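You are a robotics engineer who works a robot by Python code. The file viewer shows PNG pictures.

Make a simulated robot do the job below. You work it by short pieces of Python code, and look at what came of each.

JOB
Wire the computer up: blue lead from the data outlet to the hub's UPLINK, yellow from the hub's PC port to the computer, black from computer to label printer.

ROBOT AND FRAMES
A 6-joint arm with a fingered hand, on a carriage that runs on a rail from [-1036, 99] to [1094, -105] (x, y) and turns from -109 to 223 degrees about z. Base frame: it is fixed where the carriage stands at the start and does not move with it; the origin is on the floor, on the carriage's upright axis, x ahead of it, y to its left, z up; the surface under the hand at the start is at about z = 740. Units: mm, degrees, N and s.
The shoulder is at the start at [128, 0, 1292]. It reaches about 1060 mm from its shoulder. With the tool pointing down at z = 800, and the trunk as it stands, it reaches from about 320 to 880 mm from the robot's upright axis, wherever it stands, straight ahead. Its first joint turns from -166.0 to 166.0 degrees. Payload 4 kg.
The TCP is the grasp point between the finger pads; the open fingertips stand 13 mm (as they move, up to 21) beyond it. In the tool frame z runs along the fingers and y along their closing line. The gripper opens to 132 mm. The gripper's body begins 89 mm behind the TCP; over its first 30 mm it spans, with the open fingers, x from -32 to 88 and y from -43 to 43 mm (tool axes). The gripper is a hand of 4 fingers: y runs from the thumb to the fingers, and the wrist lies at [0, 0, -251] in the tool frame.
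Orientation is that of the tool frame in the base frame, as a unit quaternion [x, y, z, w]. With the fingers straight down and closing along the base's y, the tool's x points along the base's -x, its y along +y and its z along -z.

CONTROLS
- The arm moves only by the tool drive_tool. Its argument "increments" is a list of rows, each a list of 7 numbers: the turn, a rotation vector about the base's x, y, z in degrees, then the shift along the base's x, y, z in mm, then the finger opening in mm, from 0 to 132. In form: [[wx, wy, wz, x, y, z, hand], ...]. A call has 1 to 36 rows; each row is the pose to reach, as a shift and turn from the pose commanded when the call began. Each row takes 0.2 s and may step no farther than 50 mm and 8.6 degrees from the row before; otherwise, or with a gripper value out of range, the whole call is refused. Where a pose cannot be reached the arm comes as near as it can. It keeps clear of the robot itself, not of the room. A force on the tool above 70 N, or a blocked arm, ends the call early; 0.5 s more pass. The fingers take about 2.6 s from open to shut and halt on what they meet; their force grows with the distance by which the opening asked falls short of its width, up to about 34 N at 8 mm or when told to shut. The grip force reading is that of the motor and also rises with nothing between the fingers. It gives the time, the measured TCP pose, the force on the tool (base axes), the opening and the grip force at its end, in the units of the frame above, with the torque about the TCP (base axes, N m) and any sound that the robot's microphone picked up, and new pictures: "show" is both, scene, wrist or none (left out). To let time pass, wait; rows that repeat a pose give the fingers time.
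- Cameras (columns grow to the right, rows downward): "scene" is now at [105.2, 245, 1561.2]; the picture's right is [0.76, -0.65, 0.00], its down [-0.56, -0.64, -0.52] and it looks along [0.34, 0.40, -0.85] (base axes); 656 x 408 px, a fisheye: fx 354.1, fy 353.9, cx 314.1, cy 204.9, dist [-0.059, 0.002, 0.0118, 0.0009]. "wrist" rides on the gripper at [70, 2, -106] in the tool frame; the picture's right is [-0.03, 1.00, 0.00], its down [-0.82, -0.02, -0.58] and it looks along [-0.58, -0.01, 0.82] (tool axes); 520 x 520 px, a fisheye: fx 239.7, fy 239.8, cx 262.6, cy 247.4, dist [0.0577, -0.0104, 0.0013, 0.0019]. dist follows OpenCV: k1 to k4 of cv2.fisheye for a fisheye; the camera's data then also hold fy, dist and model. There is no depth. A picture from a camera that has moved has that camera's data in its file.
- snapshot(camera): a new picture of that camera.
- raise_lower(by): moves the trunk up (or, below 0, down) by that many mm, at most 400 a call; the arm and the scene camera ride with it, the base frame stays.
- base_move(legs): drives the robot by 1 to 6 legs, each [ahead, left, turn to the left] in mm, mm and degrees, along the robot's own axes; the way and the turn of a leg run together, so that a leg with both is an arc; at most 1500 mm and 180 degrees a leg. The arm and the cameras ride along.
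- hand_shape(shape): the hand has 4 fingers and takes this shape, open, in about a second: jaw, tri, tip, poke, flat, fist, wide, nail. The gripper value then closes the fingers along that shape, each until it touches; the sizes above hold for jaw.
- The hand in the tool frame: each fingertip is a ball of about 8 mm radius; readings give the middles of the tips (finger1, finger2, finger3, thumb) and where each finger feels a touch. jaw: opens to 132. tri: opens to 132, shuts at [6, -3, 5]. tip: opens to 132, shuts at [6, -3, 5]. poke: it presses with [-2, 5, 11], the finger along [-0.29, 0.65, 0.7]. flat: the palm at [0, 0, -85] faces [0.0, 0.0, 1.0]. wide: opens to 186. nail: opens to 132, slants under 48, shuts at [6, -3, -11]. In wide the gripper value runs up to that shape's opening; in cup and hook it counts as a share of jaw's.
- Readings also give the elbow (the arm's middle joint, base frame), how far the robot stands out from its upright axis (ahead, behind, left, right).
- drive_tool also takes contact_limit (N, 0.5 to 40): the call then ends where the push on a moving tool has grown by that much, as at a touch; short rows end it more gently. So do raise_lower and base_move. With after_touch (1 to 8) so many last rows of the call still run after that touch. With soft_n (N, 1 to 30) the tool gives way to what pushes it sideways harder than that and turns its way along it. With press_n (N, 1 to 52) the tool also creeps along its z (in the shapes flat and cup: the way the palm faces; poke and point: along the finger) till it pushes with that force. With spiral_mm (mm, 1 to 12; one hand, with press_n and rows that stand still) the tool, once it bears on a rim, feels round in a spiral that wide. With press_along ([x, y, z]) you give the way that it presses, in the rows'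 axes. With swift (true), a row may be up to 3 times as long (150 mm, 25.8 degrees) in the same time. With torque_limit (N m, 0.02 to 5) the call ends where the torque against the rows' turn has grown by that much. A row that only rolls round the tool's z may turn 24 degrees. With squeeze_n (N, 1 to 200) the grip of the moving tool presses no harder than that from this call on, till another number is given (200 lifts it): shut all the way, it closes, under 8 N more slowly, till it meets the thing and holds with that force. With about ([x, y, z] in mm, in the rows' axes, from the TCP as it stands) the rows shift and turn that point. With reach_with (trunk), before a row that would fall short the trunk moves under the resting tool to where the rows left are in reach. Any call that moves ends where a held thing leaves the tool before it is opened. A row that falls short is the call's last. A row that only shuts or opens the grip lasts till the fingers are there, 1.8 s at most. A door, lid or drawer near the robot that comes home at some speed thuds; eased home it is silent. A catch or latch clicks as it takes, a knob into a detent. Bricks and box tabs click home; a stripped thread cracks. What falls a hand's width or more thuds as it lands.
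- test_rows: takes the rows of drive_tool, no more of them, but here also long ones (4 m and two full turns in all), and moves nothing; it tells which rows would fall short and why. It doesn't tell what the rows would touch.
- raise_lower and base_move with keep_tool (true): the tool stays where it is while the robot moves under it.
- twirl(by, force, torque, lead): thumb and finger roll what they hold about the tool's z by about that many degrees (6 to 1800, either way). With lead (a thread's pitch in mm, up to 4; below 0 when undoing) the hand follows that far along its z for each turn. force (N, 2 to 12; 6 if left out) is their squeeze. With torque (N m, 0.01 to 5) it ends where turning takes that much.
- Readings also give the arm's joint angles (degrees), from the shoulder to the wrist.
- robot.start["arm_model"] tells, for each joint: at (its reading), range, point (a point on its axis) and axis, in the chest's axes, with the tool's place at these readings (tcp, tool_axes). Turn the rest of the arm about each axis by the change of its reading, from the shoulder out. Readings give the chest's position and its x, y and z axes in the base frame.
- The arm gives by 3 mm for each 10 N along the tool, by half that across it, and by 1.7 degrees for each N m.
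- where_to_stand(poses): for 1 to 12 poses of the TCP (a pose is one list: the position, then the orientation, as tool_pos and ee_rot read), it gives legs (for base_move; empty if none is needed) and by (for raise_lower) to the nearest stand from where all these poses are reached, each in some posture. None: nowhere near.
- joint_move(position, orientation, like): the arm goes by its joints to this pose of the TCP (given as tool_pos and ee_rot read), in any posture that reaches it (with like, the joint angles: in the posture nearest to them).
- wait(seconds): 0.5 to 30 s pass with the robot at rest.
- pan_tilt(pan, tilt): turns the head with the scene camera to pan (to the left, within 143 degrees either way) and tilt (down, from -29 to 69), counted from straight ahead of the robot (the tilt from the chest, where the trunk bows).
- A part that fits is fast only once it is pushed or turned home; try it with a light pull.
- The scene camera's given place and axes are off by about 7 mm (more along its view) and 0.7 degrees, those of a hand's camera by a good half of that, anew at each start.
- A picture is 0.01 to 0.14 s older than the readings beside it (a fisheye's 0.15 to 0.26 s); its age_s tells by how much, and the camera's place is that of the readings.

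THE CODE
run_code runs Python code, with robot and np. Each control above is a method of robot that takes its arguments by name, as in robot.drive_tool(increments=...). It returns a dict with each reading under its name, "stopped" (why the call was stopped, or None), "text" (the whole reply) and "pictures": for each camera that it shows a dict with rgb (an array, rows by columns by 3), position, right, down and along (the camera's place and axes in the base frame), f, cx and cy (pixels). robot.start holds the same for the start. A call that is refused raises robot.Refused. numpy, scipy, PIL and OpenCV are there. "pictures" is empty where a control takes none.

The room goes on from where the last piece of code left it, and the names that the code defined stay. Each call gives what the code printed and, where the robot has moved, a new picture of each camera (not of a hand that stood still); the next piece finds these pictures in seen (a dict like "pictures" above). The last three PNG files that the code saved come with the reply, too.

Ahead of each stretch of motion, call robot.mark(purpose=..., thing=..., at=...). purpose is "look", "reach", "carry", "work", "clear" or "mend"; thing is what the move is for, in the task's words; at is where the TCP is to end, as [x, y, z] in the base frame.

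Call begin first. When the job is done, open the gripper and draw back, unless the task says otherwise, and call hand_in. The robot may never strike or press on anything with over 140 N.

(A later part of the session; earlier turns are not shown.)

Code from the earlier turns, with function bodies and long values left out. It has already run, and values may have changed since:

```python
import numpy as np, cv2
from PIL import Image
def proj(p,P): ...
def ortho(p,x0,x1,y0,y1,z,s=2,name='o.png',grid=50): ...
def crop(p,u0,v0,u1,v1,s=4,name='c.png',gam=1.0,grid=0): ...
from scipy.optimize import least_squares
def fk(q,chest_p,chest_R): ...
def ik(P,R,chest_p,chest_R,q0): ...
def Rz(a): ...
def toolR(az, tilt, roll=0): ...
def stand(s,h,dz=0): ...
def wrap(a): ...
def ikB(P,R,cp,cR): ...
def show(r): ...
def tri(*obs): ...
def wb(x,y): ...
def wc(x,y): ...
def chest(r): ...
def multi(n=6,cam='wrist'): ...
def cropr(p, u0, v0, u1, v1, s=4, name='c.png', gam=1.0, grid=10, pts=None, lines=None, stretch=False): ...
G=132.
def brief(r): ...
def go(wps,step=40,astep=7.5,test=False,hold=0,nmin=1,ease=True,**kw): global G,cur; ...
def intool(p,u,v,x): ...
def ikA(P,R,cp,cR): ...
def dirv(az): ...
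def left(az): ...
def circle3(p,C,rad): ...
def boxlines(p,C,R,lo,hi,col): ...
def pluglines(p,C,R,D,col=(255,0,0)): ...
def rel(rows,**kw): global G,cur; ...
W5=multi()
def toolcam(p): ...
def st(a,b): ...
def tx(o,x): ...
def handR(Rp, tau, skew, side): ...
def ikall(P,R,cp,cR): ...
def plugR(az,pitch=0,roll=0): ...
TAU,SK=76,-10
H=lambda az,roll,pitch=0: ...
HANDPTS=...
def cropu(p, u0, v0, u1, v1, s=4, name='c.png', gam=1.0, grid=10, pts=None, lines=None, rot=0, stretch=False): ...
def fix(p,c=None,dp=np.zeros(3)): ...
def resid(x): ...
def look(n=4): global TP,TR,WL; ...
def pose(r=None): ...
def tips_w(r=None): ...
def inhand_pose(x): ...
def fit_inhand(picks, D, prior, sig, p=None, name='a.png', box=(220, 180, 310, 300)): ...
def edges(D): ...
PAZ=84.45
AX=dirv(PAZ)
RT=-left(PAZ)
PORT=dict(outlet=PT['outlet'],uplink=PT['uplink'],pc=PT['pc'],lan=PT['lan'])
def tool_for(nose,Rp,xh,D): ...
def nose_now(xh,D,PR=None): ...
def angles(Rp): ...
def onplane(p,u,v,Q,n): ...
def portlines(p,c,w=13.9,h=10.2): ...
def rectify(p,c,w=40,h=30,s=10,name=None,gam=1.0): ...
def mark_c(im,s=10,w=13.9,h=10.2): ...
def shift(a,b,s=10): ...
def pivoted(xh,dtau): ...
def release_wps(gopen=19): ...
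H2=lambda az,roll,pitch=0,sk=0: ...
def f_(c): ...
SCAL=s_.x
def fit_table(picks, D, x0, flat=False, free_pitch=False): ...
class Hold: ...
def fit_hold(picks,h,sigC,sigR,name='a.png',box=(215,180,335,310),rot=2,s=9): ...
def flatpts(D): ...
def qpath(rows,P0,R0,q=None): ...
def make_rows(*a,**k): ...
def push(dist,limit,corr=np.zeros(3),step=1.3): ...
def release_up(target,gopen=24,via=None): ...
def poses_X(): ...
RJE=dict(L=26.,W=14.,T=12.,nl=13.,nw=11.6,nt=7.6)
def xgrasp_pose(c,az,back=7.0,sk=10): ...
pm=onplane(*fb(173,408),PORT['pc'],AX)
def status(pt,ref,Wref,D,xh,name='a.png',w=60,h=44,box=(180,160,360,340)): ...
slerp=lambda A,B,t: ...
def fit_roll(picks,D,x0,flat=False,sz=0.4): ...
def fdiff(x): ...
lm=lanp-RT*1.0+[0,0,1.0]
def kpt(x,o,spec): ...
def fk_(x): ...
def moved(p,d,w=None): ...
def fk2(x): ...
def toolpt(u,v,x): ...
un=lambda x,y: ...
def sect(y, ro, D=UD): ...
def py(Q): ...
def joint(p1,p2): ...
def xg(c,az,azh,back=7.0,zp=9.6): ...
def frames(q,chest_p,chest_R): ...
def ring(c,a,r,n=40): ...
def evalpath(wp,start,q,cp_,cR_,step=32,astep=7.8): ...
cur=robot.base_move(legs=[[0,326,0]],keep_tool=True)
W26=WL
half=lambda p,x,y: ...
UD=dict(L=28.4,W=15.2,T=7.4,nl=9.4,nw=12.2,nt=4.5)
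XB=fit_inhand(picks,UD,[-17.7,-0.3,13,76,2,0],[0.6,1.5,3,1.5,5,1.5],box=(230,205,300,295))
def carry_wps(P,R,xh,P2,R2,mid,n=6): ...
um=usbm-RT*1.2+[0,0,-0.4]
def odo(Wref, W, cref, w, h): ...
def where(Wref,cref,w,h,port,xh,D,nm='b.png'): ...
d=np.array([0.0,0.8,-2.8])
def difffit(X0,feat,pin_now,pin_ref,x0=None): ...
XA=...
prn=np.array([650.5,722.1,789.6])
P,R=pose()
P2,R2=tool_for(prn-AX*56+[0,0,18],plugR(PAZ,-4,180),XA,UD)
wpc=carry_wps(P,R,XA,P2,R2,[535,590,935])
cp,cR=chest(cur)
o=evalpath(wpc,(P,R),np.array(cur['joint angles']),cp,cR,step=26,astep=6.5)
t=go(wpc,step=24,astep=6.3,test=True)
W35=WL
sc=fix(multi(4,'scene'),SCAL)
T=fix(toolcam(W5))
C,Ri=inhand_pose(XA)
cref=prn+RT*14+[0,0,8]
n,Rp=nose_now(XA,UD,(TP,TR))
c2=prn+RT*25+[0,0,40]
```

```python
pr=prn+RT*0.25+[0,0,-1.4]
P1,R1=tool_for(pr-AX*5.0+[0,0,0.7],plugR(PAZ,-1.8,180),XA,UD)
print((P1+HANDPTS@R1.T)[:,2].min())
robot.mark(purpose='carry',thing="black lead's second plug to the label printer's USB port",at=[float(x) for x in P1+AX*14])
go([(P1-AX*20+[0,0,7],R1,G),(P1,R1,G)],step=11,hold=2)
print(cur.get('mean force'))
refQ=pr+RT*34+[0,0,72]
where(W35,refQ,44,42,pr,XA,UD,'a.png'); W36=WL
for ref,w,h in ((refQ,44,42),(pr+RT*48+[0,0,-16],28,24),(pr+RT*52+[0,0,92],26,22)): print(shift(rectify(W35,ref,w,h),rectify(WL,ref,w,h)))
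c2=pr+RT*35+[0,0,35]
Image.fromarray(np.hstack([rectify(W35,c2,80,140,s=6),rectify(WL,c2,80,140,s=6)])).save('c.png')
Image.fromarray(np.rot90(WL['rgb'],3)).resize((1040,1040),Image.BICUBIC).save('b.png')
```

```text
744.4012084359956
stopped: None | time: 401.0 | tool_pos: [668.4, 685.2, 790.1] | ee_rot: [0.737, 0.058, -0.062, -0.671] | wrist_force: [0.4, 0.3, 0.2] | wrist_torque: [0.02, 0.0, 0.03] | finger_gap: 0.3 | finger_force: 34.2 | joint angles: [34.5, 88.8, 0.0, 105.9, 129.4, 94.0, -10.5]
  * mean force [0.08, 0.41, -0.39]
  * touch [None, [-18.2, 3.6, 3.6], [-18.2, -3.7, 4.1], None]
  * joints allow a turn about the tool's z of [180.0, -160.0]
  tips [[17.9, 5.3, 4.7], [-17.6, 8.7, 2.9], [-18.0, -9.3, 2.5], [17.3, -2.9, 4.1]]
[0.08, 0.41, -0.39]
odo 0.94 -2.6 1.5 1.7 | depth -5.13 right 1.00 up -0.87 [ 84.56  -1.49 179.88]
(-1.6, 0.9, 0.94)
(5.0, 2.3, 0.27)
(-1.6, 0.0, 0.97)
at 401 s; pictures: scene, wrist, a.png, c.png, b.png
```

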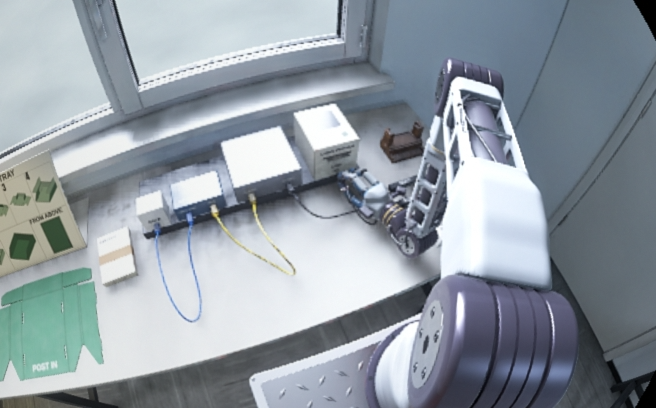

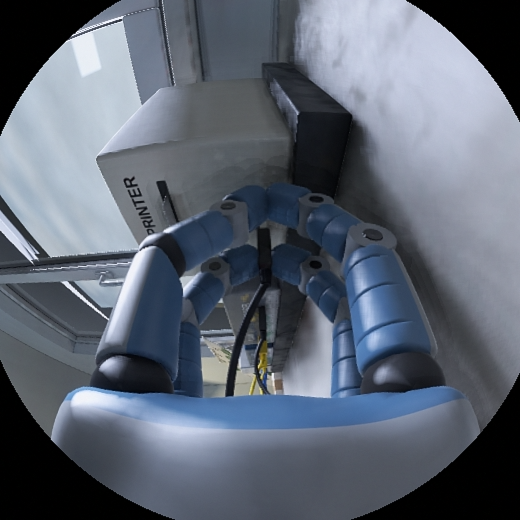

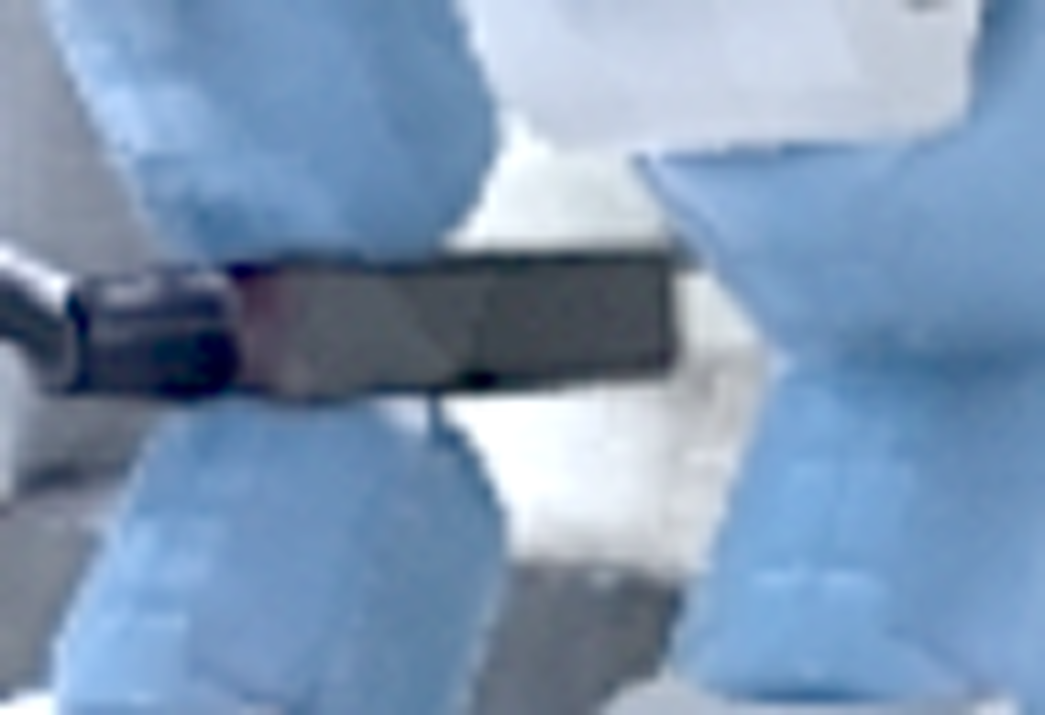

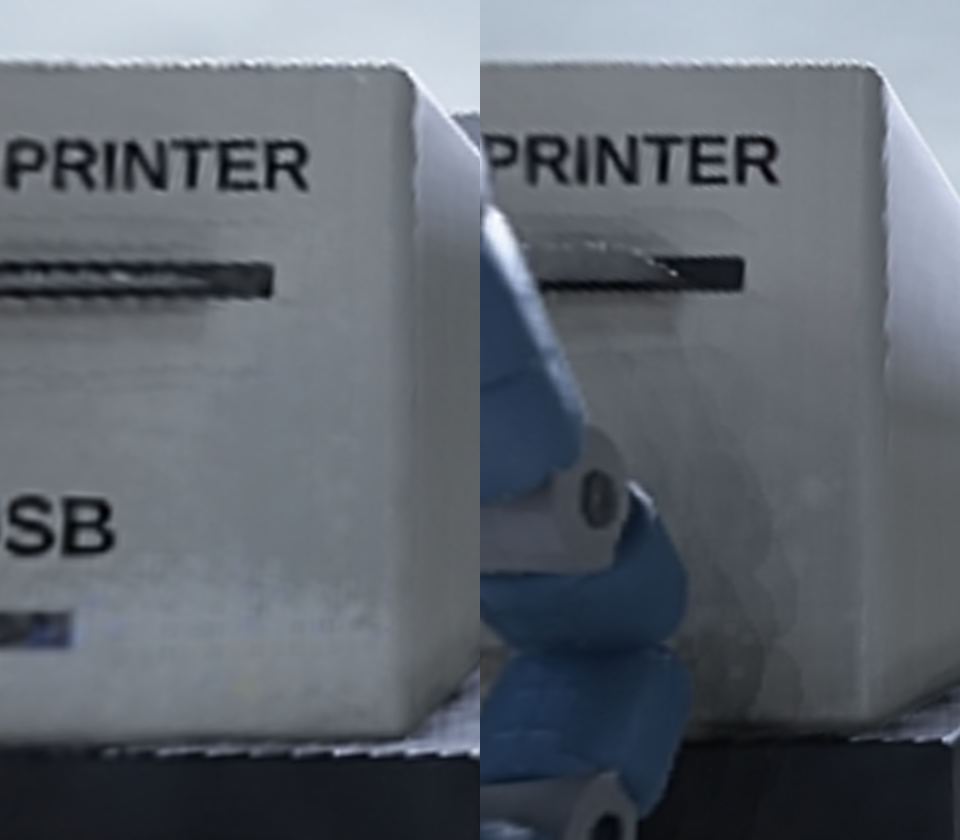

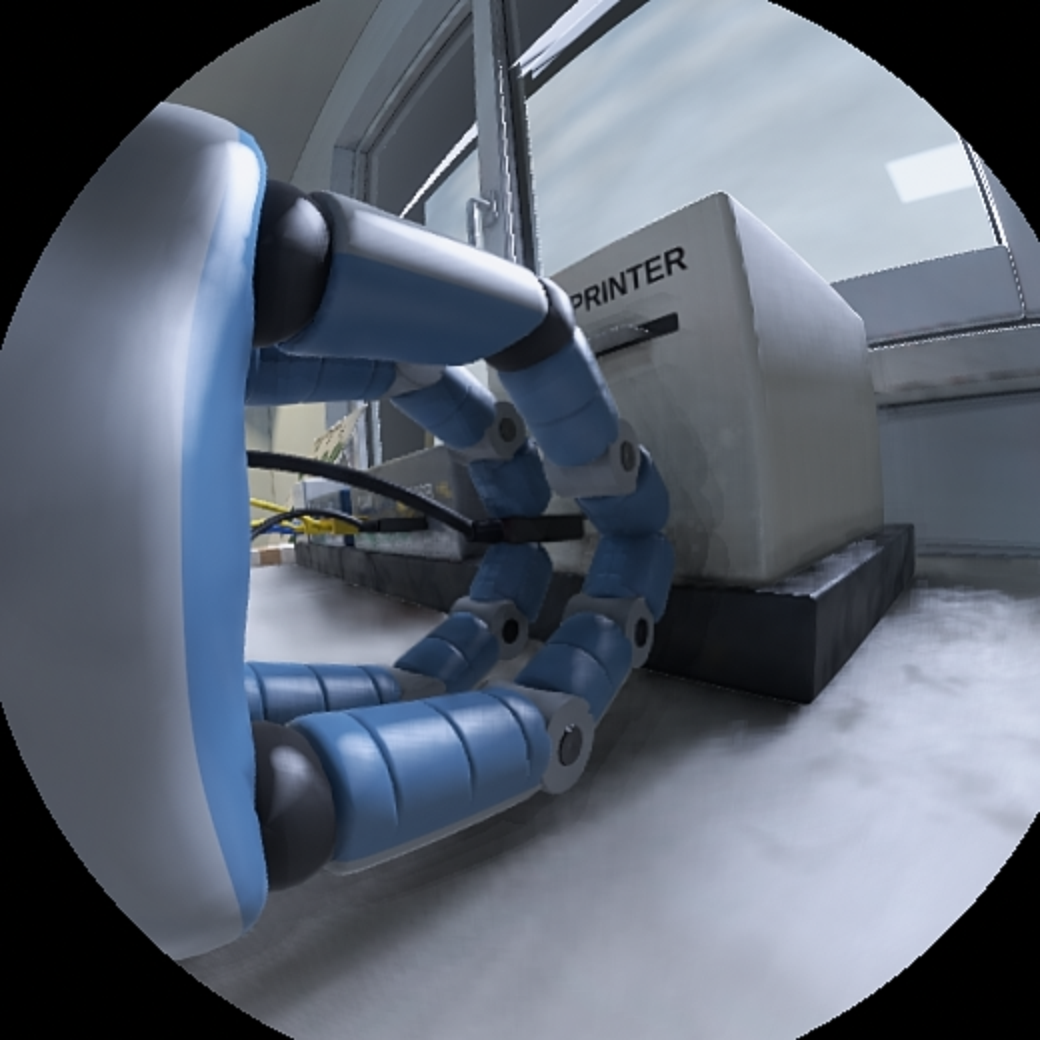

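```python
P,R=pose()
robot.mark(purpose='work',thing="push the black plug into the label printer's USB port",at=[float(x) for x in P+AX*14])
r=push(19.5,17,corr=-RT*0.5+np.array([0,0,0.8]),step=1.2)
r=robot.wait(seconds=0.5); print(r['mean force'] if 'mean force' in r else r['wrist_force'],r['wrist_torque'])
where(W35,refQ,44,42,pr,XA,UD,'a.png'); print(shift(rectify(W35,refQ,44,42),rectify(WL,refQ,44,42)))
```

```text
stopped: None | time: 404.6 | tool_pos: [667.1, 699.0, 789.0] | ee_rot: [0.737, 0.058, -0.065, -0.671] | wrist_force: [-0.8, -13.7, 2.1] | wrist_torque: [0.04, 0.06, 0.22] | finger_gap: 0.5 | finger_force: 34.6 | joint angles: [33.3, 88.5, 0.0, 104.1, 130.4, 92.9, -8.7]
  * touch [None, [-19.1, 4.3, 3.0], [-18.2, -4.1, 3.6], None]
  * joints allow a turn about the tool's z of [180.0, -160.0]
  * heard snap
  tips [[17.9, 5.3, 4.7], [-18.8, 9.7, 3.4], [-18.0, -9.3, 2.5], [17.3, -2.9, 4.1]]
[-0.79, -13.67, 2.62] [0.06, 0.08, 0.23]
odo 0.82 -2.7 1.0 2.2 | depth 8.90 right 0.19 up -1.00 [ 84.92  -1.56 180.12]
(-1.8, 1.5, 0.95)
at 405 s; pictures: scene, wrist, a.png
```

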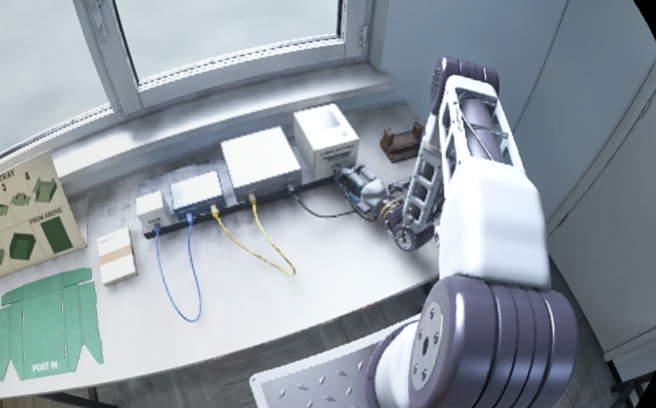

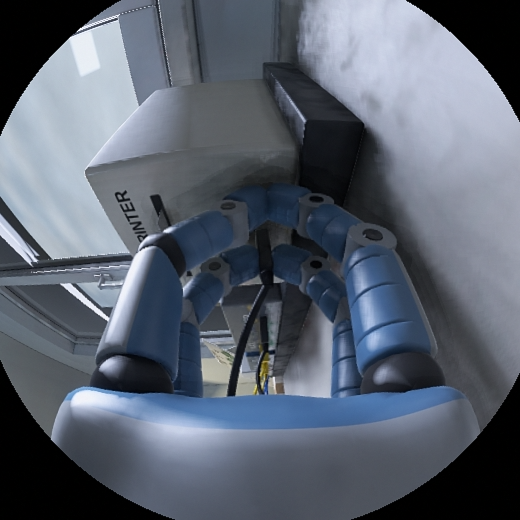

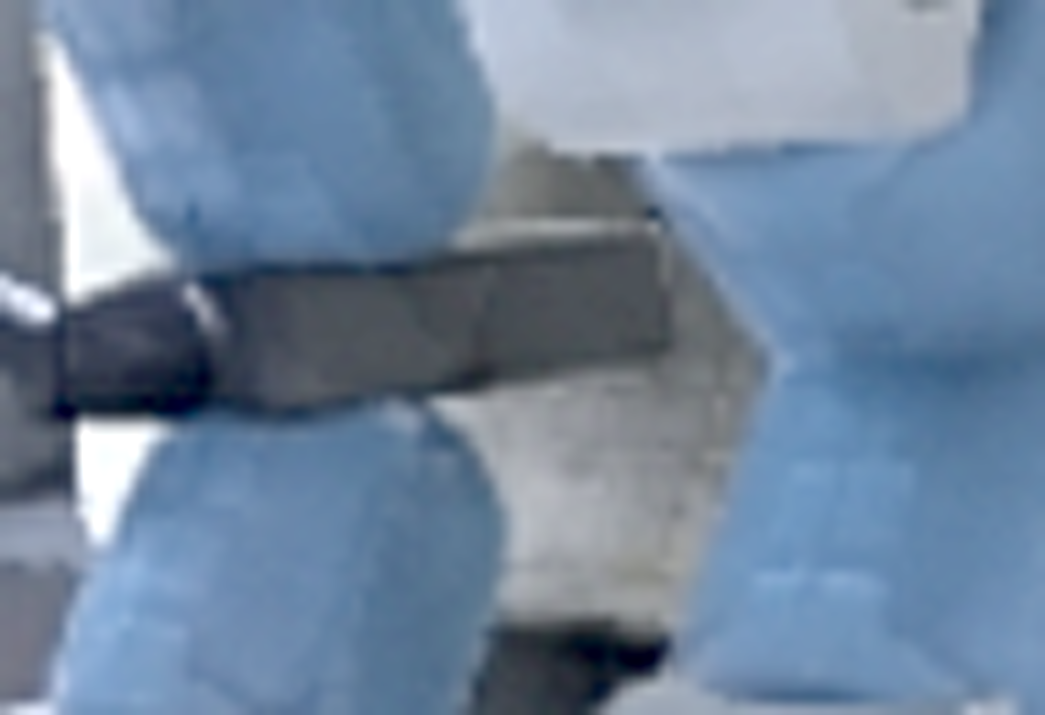

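```python
P,R=pose()
robot.mark(purpose='work',thing="try the black plug with a light pull",at=[float(x) for x in P-AX*2])
rel([[0,0,0,*(-AX*d+RT*0.05*d+[0,0,0.04*d]),G] for d in (2.5,5,7.5,9,9,9)])
print(cur.get('mean force'))
where(W35,refQ,44,42,pr,XA,UD,'a.png')
```

```text
stopped: None | time: 406.4 | tool_pos: [668.0, 698.2, 791.0] | ee_rot: [0.737, 0.056, -0.06, -0.671] | wrist_force: [-0.4, 4.6, -0.1] | wrist_torque: [0.06, -0.03, -0.1] | finger_gap: 0.4 | finger_force: 34.2 | joint angles: [33.3, 88.4, 0.0, 104.7, 130.8, 93.3, -9.2]
  * mean force [-0.07, 4.03, -0.35]
  * touch [None, [-17.7, 3.9, 3.0], [-18.7, -4.6, 3.8], None]
  * joints allow a turn about the tool's z of [180.0, -160.0]
  tips [[17.9, 5.3, 4.7], [-18.3, 9.4, 4.5], [-18.0, -9.3, 2.5], [17.3, -2.9, 4.1]]
[-0.07, 4.03, -0.35]
odo 0.85 -3.2 0.5 2.0 | depth 6.97 right 1.08 up -0.69 [ 84.45  -1.51 179.83]
at 406 s; pictures: scene, wrist, a.png
```

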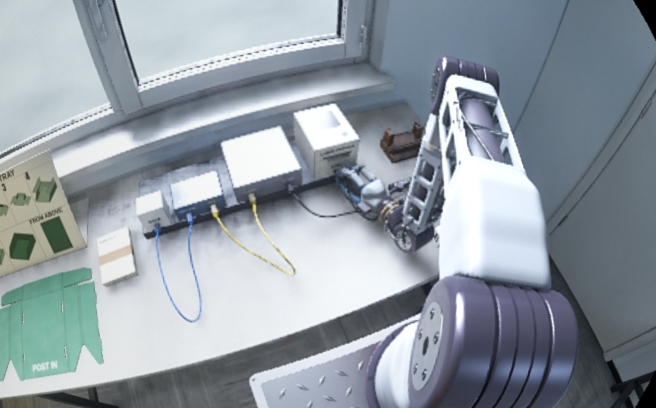

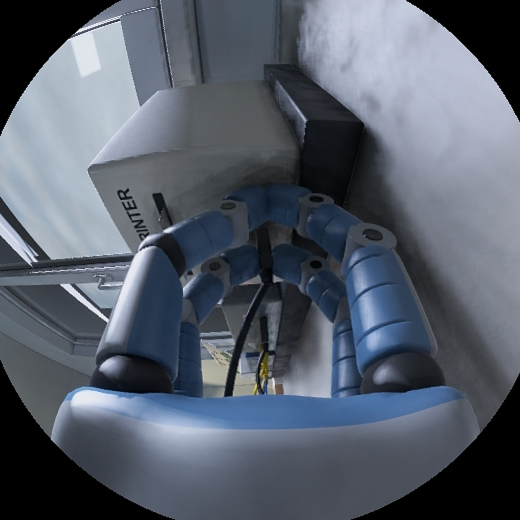

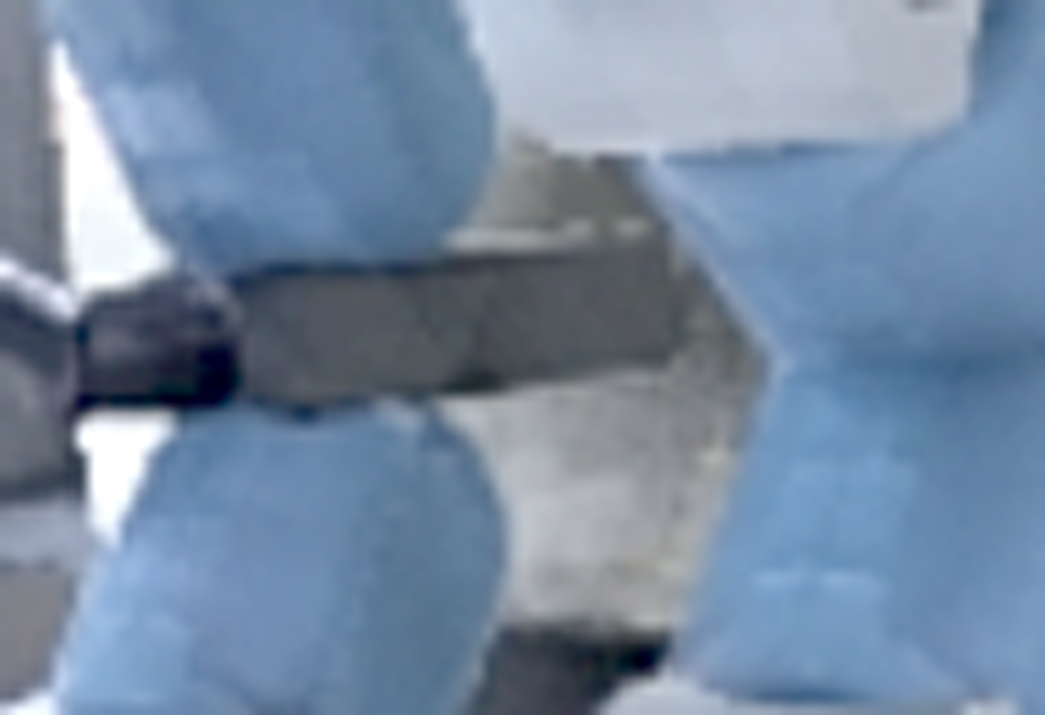

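```python
P,R=pose()
Pl=P+RT*27-AX*34+[0,0,48]
robot.mark(purpose='clear',thing="black plug in the label printer's USB port",at=[float(x) for x in Pl])
rel([[0,0,0,*(AX*2.0),9],[0,0,0,*(AX*1.6+[0,0,0.8]),16],[0,0,0,*(RT*16-AX*5+[0,0,2.5]),16],[0,0,0,*(RT*23-AX*15+[0,0,14]),17],[0,0,0,*(Pl-P),18]])
look(4); W37=WL
Image.fromarray(np.rot90(WL['rgb'],3)).resize((1040,1040),Image.BICUBIC).save('b.png')
sc=fix(multi(4,'scene'),SCAL); cropu(sc,260,120,460,290,5,'c.png',gam=0.9);
```

```text
stopped: None | time: 408.3 | tool_pos: [691.1, 659.2, 839.1] | ee_rot: [0.738, 0.057, -0.061, -0.67] | wrist_force: [-0.5, 0.4, 0.3] | wrist_torque: [0.0, 0.03, 0.01] | finger_gap: 17.3 | finger_force: 0.0 | joint angles: [40.0, 82.1, 0.0, 112.9, 124.1, 92.9, -11.6]
  * joints allow a turn about the tool's z of [180.0, -160.0]
  tips [[17.7, 16.7, 4.8], [-18.0, 16.5, 4.5], [-17.9, -16.7, 4.8], [18.6, -17.0, 4.5]]
at 408 s; pictures: scene, wrist, b.png, c.png
```

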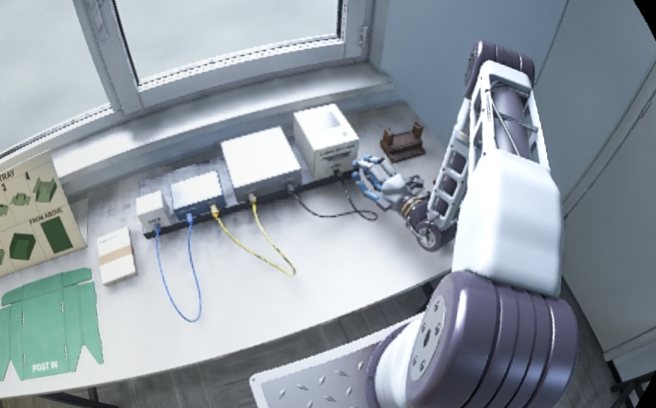

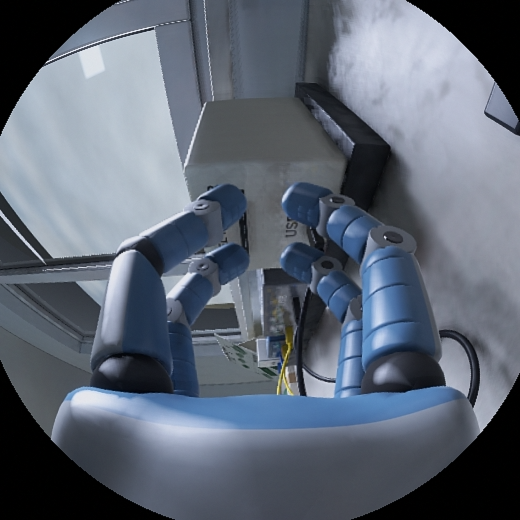

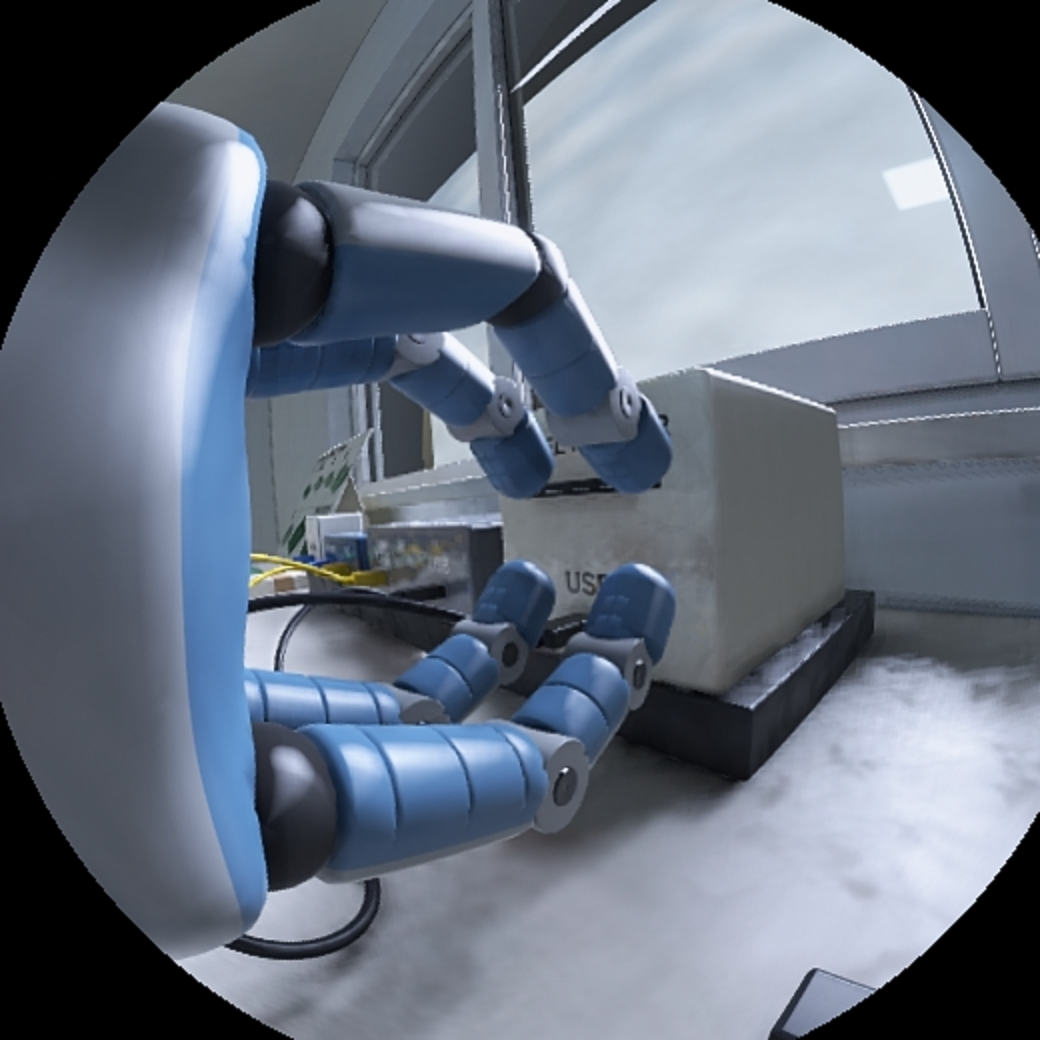

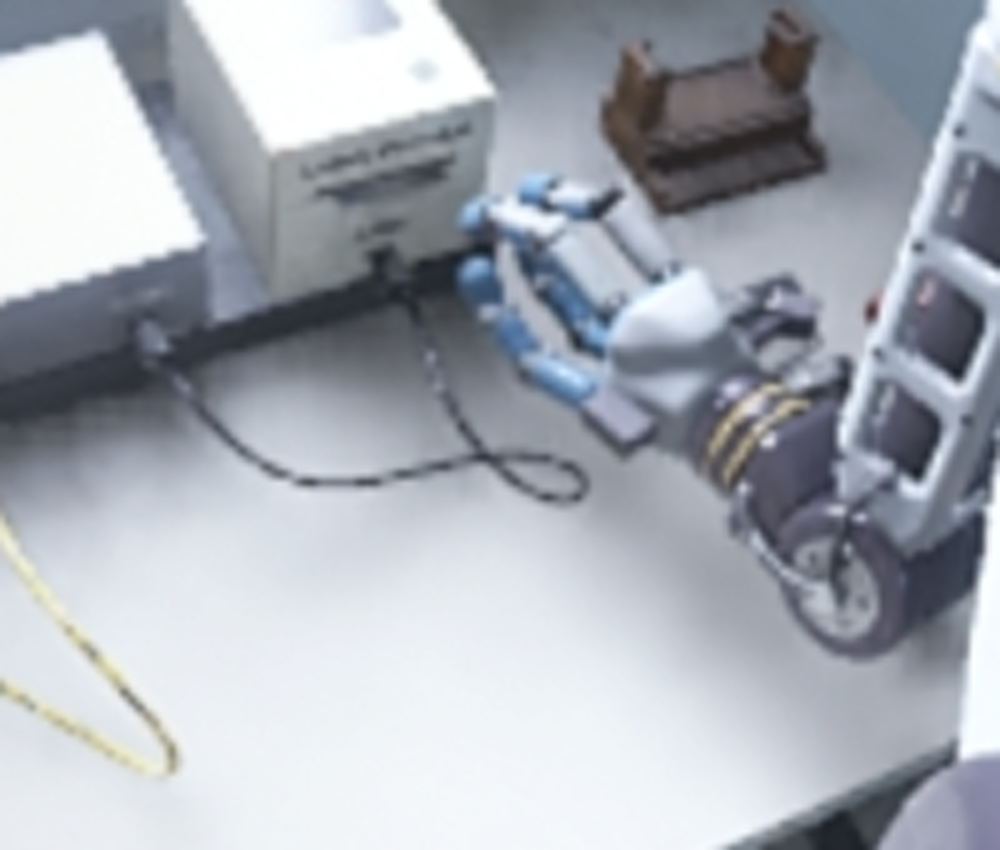

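```python
P,R=pose()
Pe=np.array([715,600,935.]); Re=handR(plugR(135,-8,120),TAU,0,1)
wp=[(P+RT*10-AX*20+[0,0,45],slerp(R,Re,0.2),35),(Pe,Re,80)]
cp,cR=chest(cur); o=evalpath(wp,(P,R),np.array(cur['joint angles']),cp,cR); print(np.round(o[::2]))
t=go(wp,step=26,astep=7,test=True)
robot.mark(purpose='clear',thing="the wired-up computer",at=[float(x) for x in Pe])
if 'every row' in t['text'] and o[:,6].min()>785: go(wp,step=26,astep=7,hold=2)
look(6); W38=WL
Image.fromarray(WL['rgb']).resize((1040,1040),Image.BICUBIC).save('b.png')
sc=fix(multi(6,'scene'),SCAL); S38=sc; cropu(sc,110,90,460,330,4,'c.png',gam=0.9);
```

```text
[[  43.   79.  114.  117.   91.  -16.  811.  -46.  -46.]
 [  47.   75.  113.  105.   87.  -24.  835.  -57.  -57.]
 [  49.   73.  109.   94.   84.  -29.  845.  -61.  -61.]
 [  50.   70.  107.   84.   81.  -34.  859.  -65.  -65.]
 [  50.   66.  105.   76.   78.  -39.  877.  -71.  -71.]
 [  49.   63.  103.   68.   75.  -44.  897. -109.  -78.]]
14 every row is in reach
fingertips at the last pose, as now bent (base frame): [[724.0, 624.0, 939.0], [721.0, 602.0, 910.0], [699.0, 583.0, 927.0], [702.0, 604.0, 956.0]]
stopped: None | time: 411.8 | tool_pos: [715.2, 600.2, 934.6] | ee_rot: [0.467, 0.673, 0.03, -0.573] | wrist_force: [0.2, -0.2, 0.1] | wrist_torque: [-0.02, 0.01, -0.02] | finger_gap: 79.2 | finger_force: 0.0 | joint angles: [49.3, 62.8, 0.0, 103.2, 67.8, 74.8, -44.4]
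  * mean force [-0.23, -0.48, -0.08]
  * joints allow a turn about the tool's z of [210.0, -120.0]
  tips [[17.6, 47.1, 6.0], [-18.2, 47.5, 4.9], [-18.4, -47.9, 6.1], [18.0, -48.0, 5.1]]
at 412 s; pictures: scene, wrist, b.png, c.png
```

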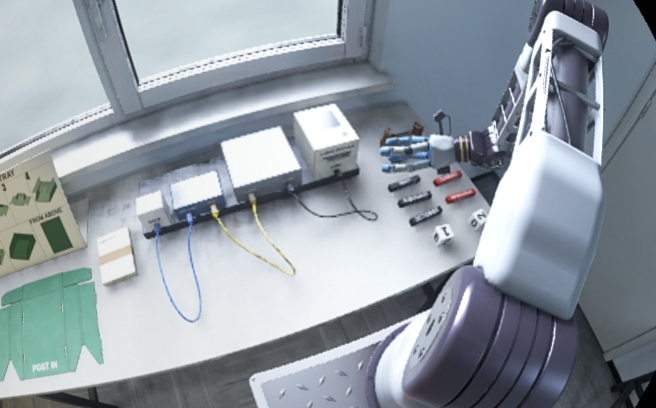

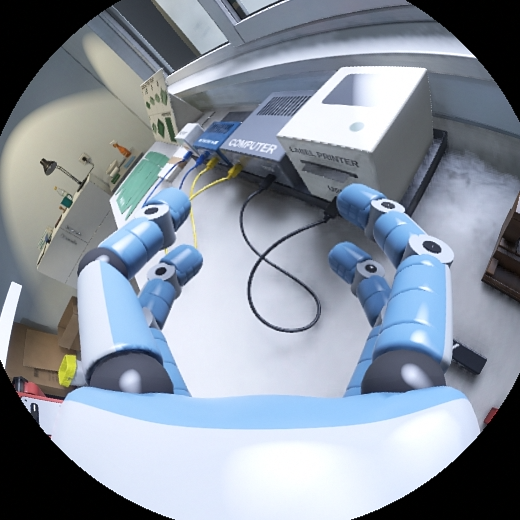

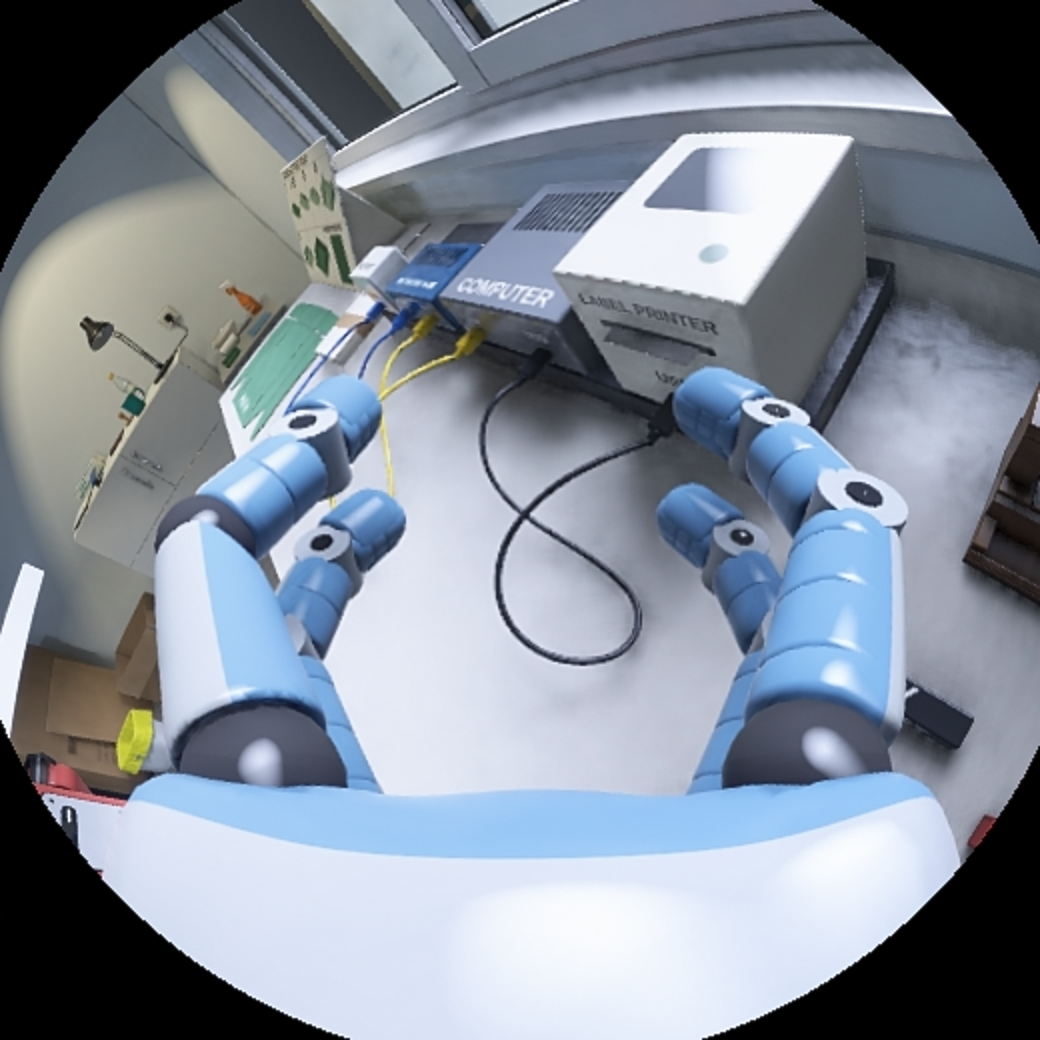

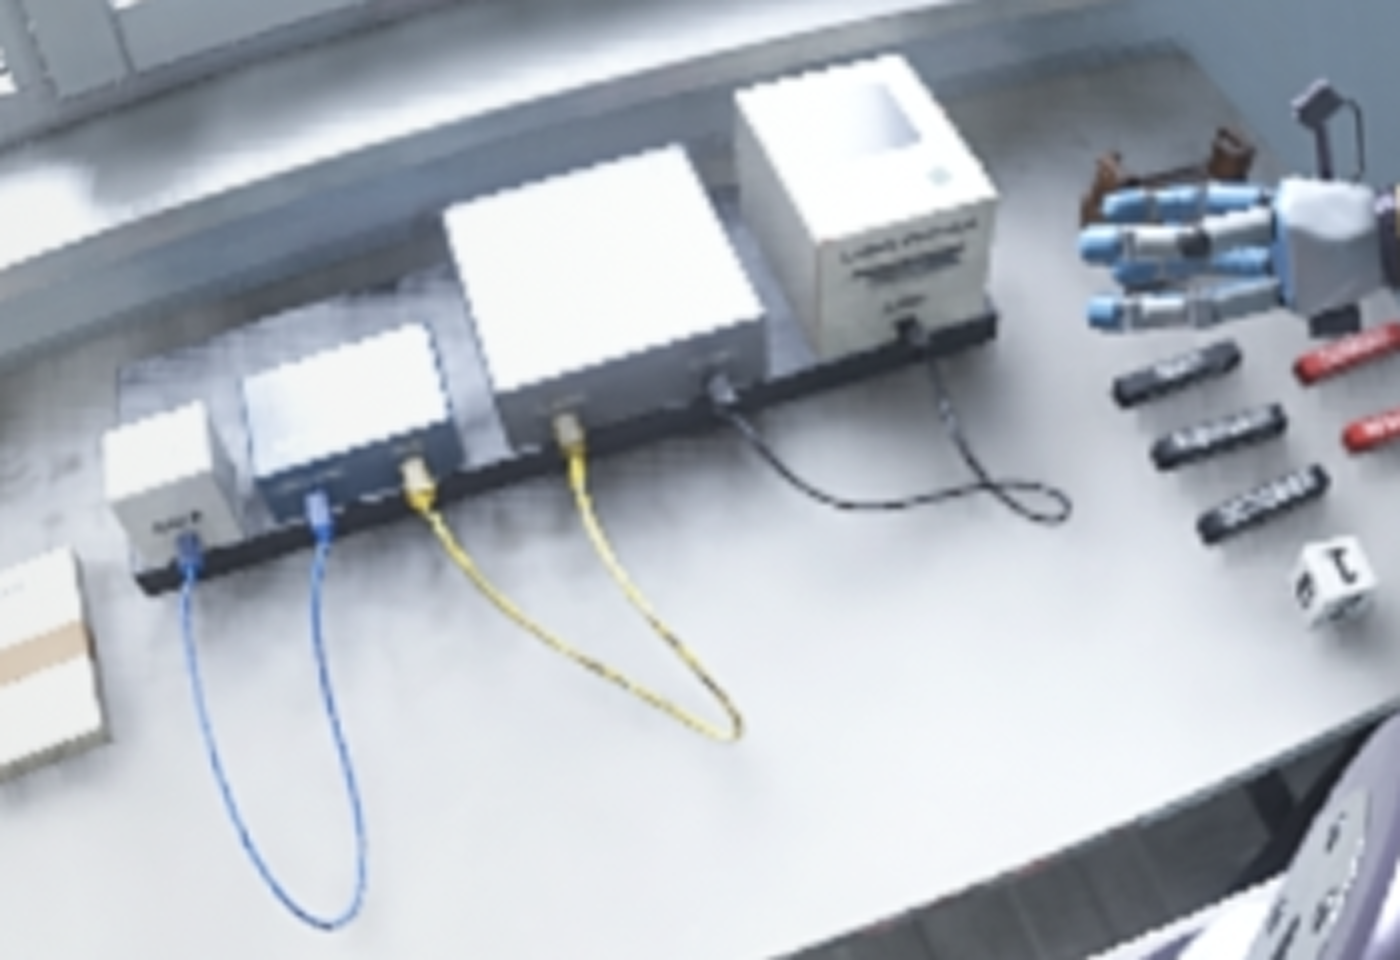

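```python
L=[]
for c_,D in ((um,UD),(pr,UD),(lm,RJE),(pm,RJE),(PORT['uplink'],RJE),(PORT['outlet'],RJE)):
    L+=pluglines(WL,np.array(c_)-AX*(D['L']/2+(1.0 if D is UD else 0)),plugR(PAZ,0,0),D)[:0]
    bx=pluglines(WL,np.array(c_)-AX*(D['L']/2+(1.0 if D is UD else 0)),plugR(PAZ,0,0),D); L+=[b_ for b_ in bx if b_[1]==(255,0,0)]
cropu(WL,170,135,360,240,7,'a.png',gam=0.55,lines=L)
cropu(WL,170,135,360,240,7,'b.png',gam=0.55)
tiles=[]
for k in ('S2','S20','S26' if 'S26' in globals() else 'S33','S38'):
    im=ortho(globals()[k],700,1000,360,780,752,1.0,'t.png',grid=50); cv2.putText(im,k,(100,410),0,0.6,(0,0,255),2); tiles.append(im)
Image.fromarray(np.hstack(tiles)).save('c.png')
```

```text
at 412 s; pictures: b.png, t.png, c.png
```

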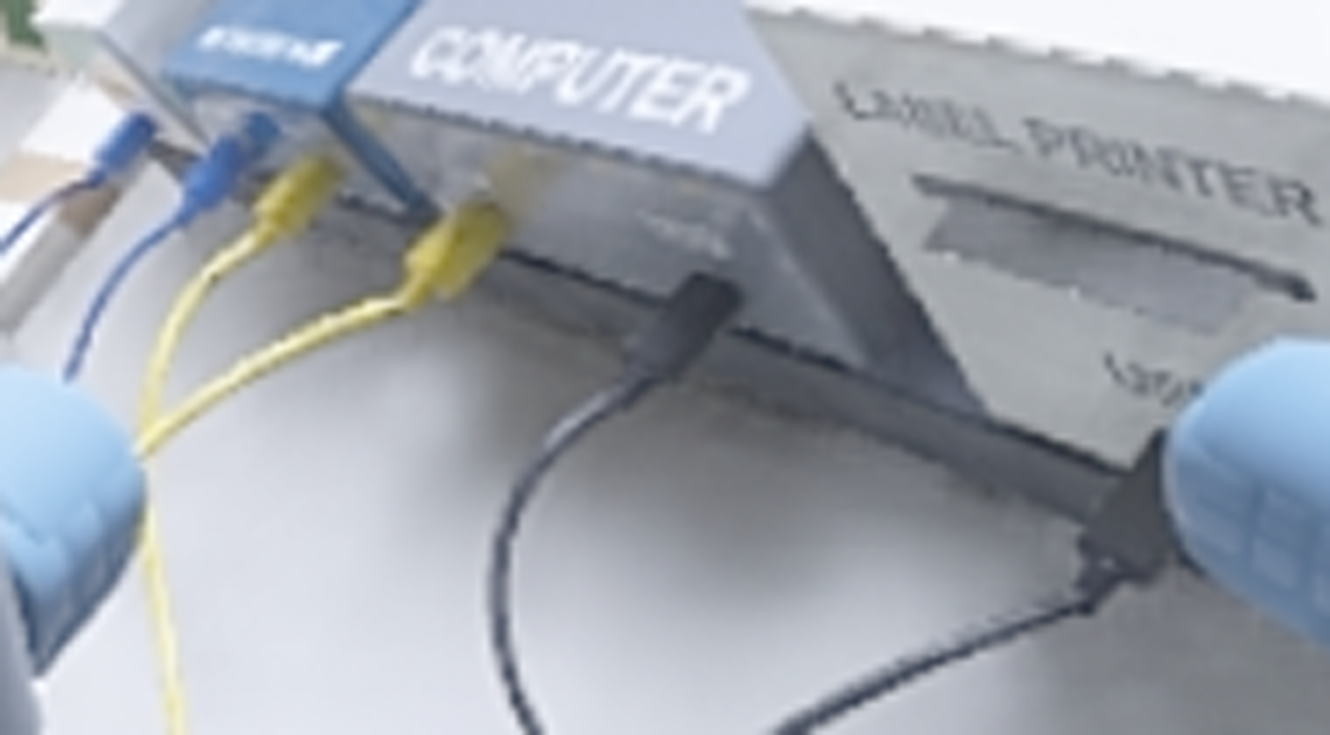

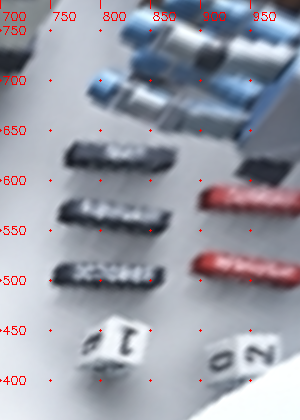

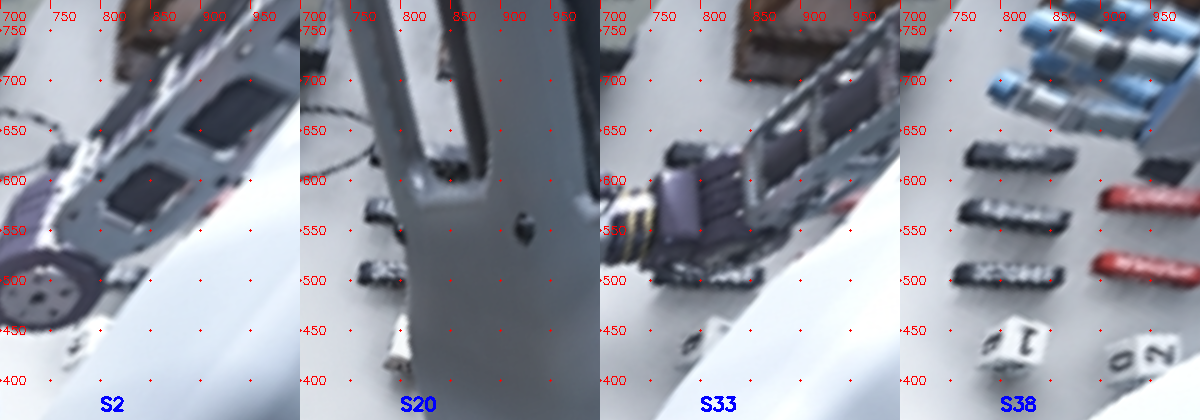

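Request:
hand_in()

```text
Handed in.
```

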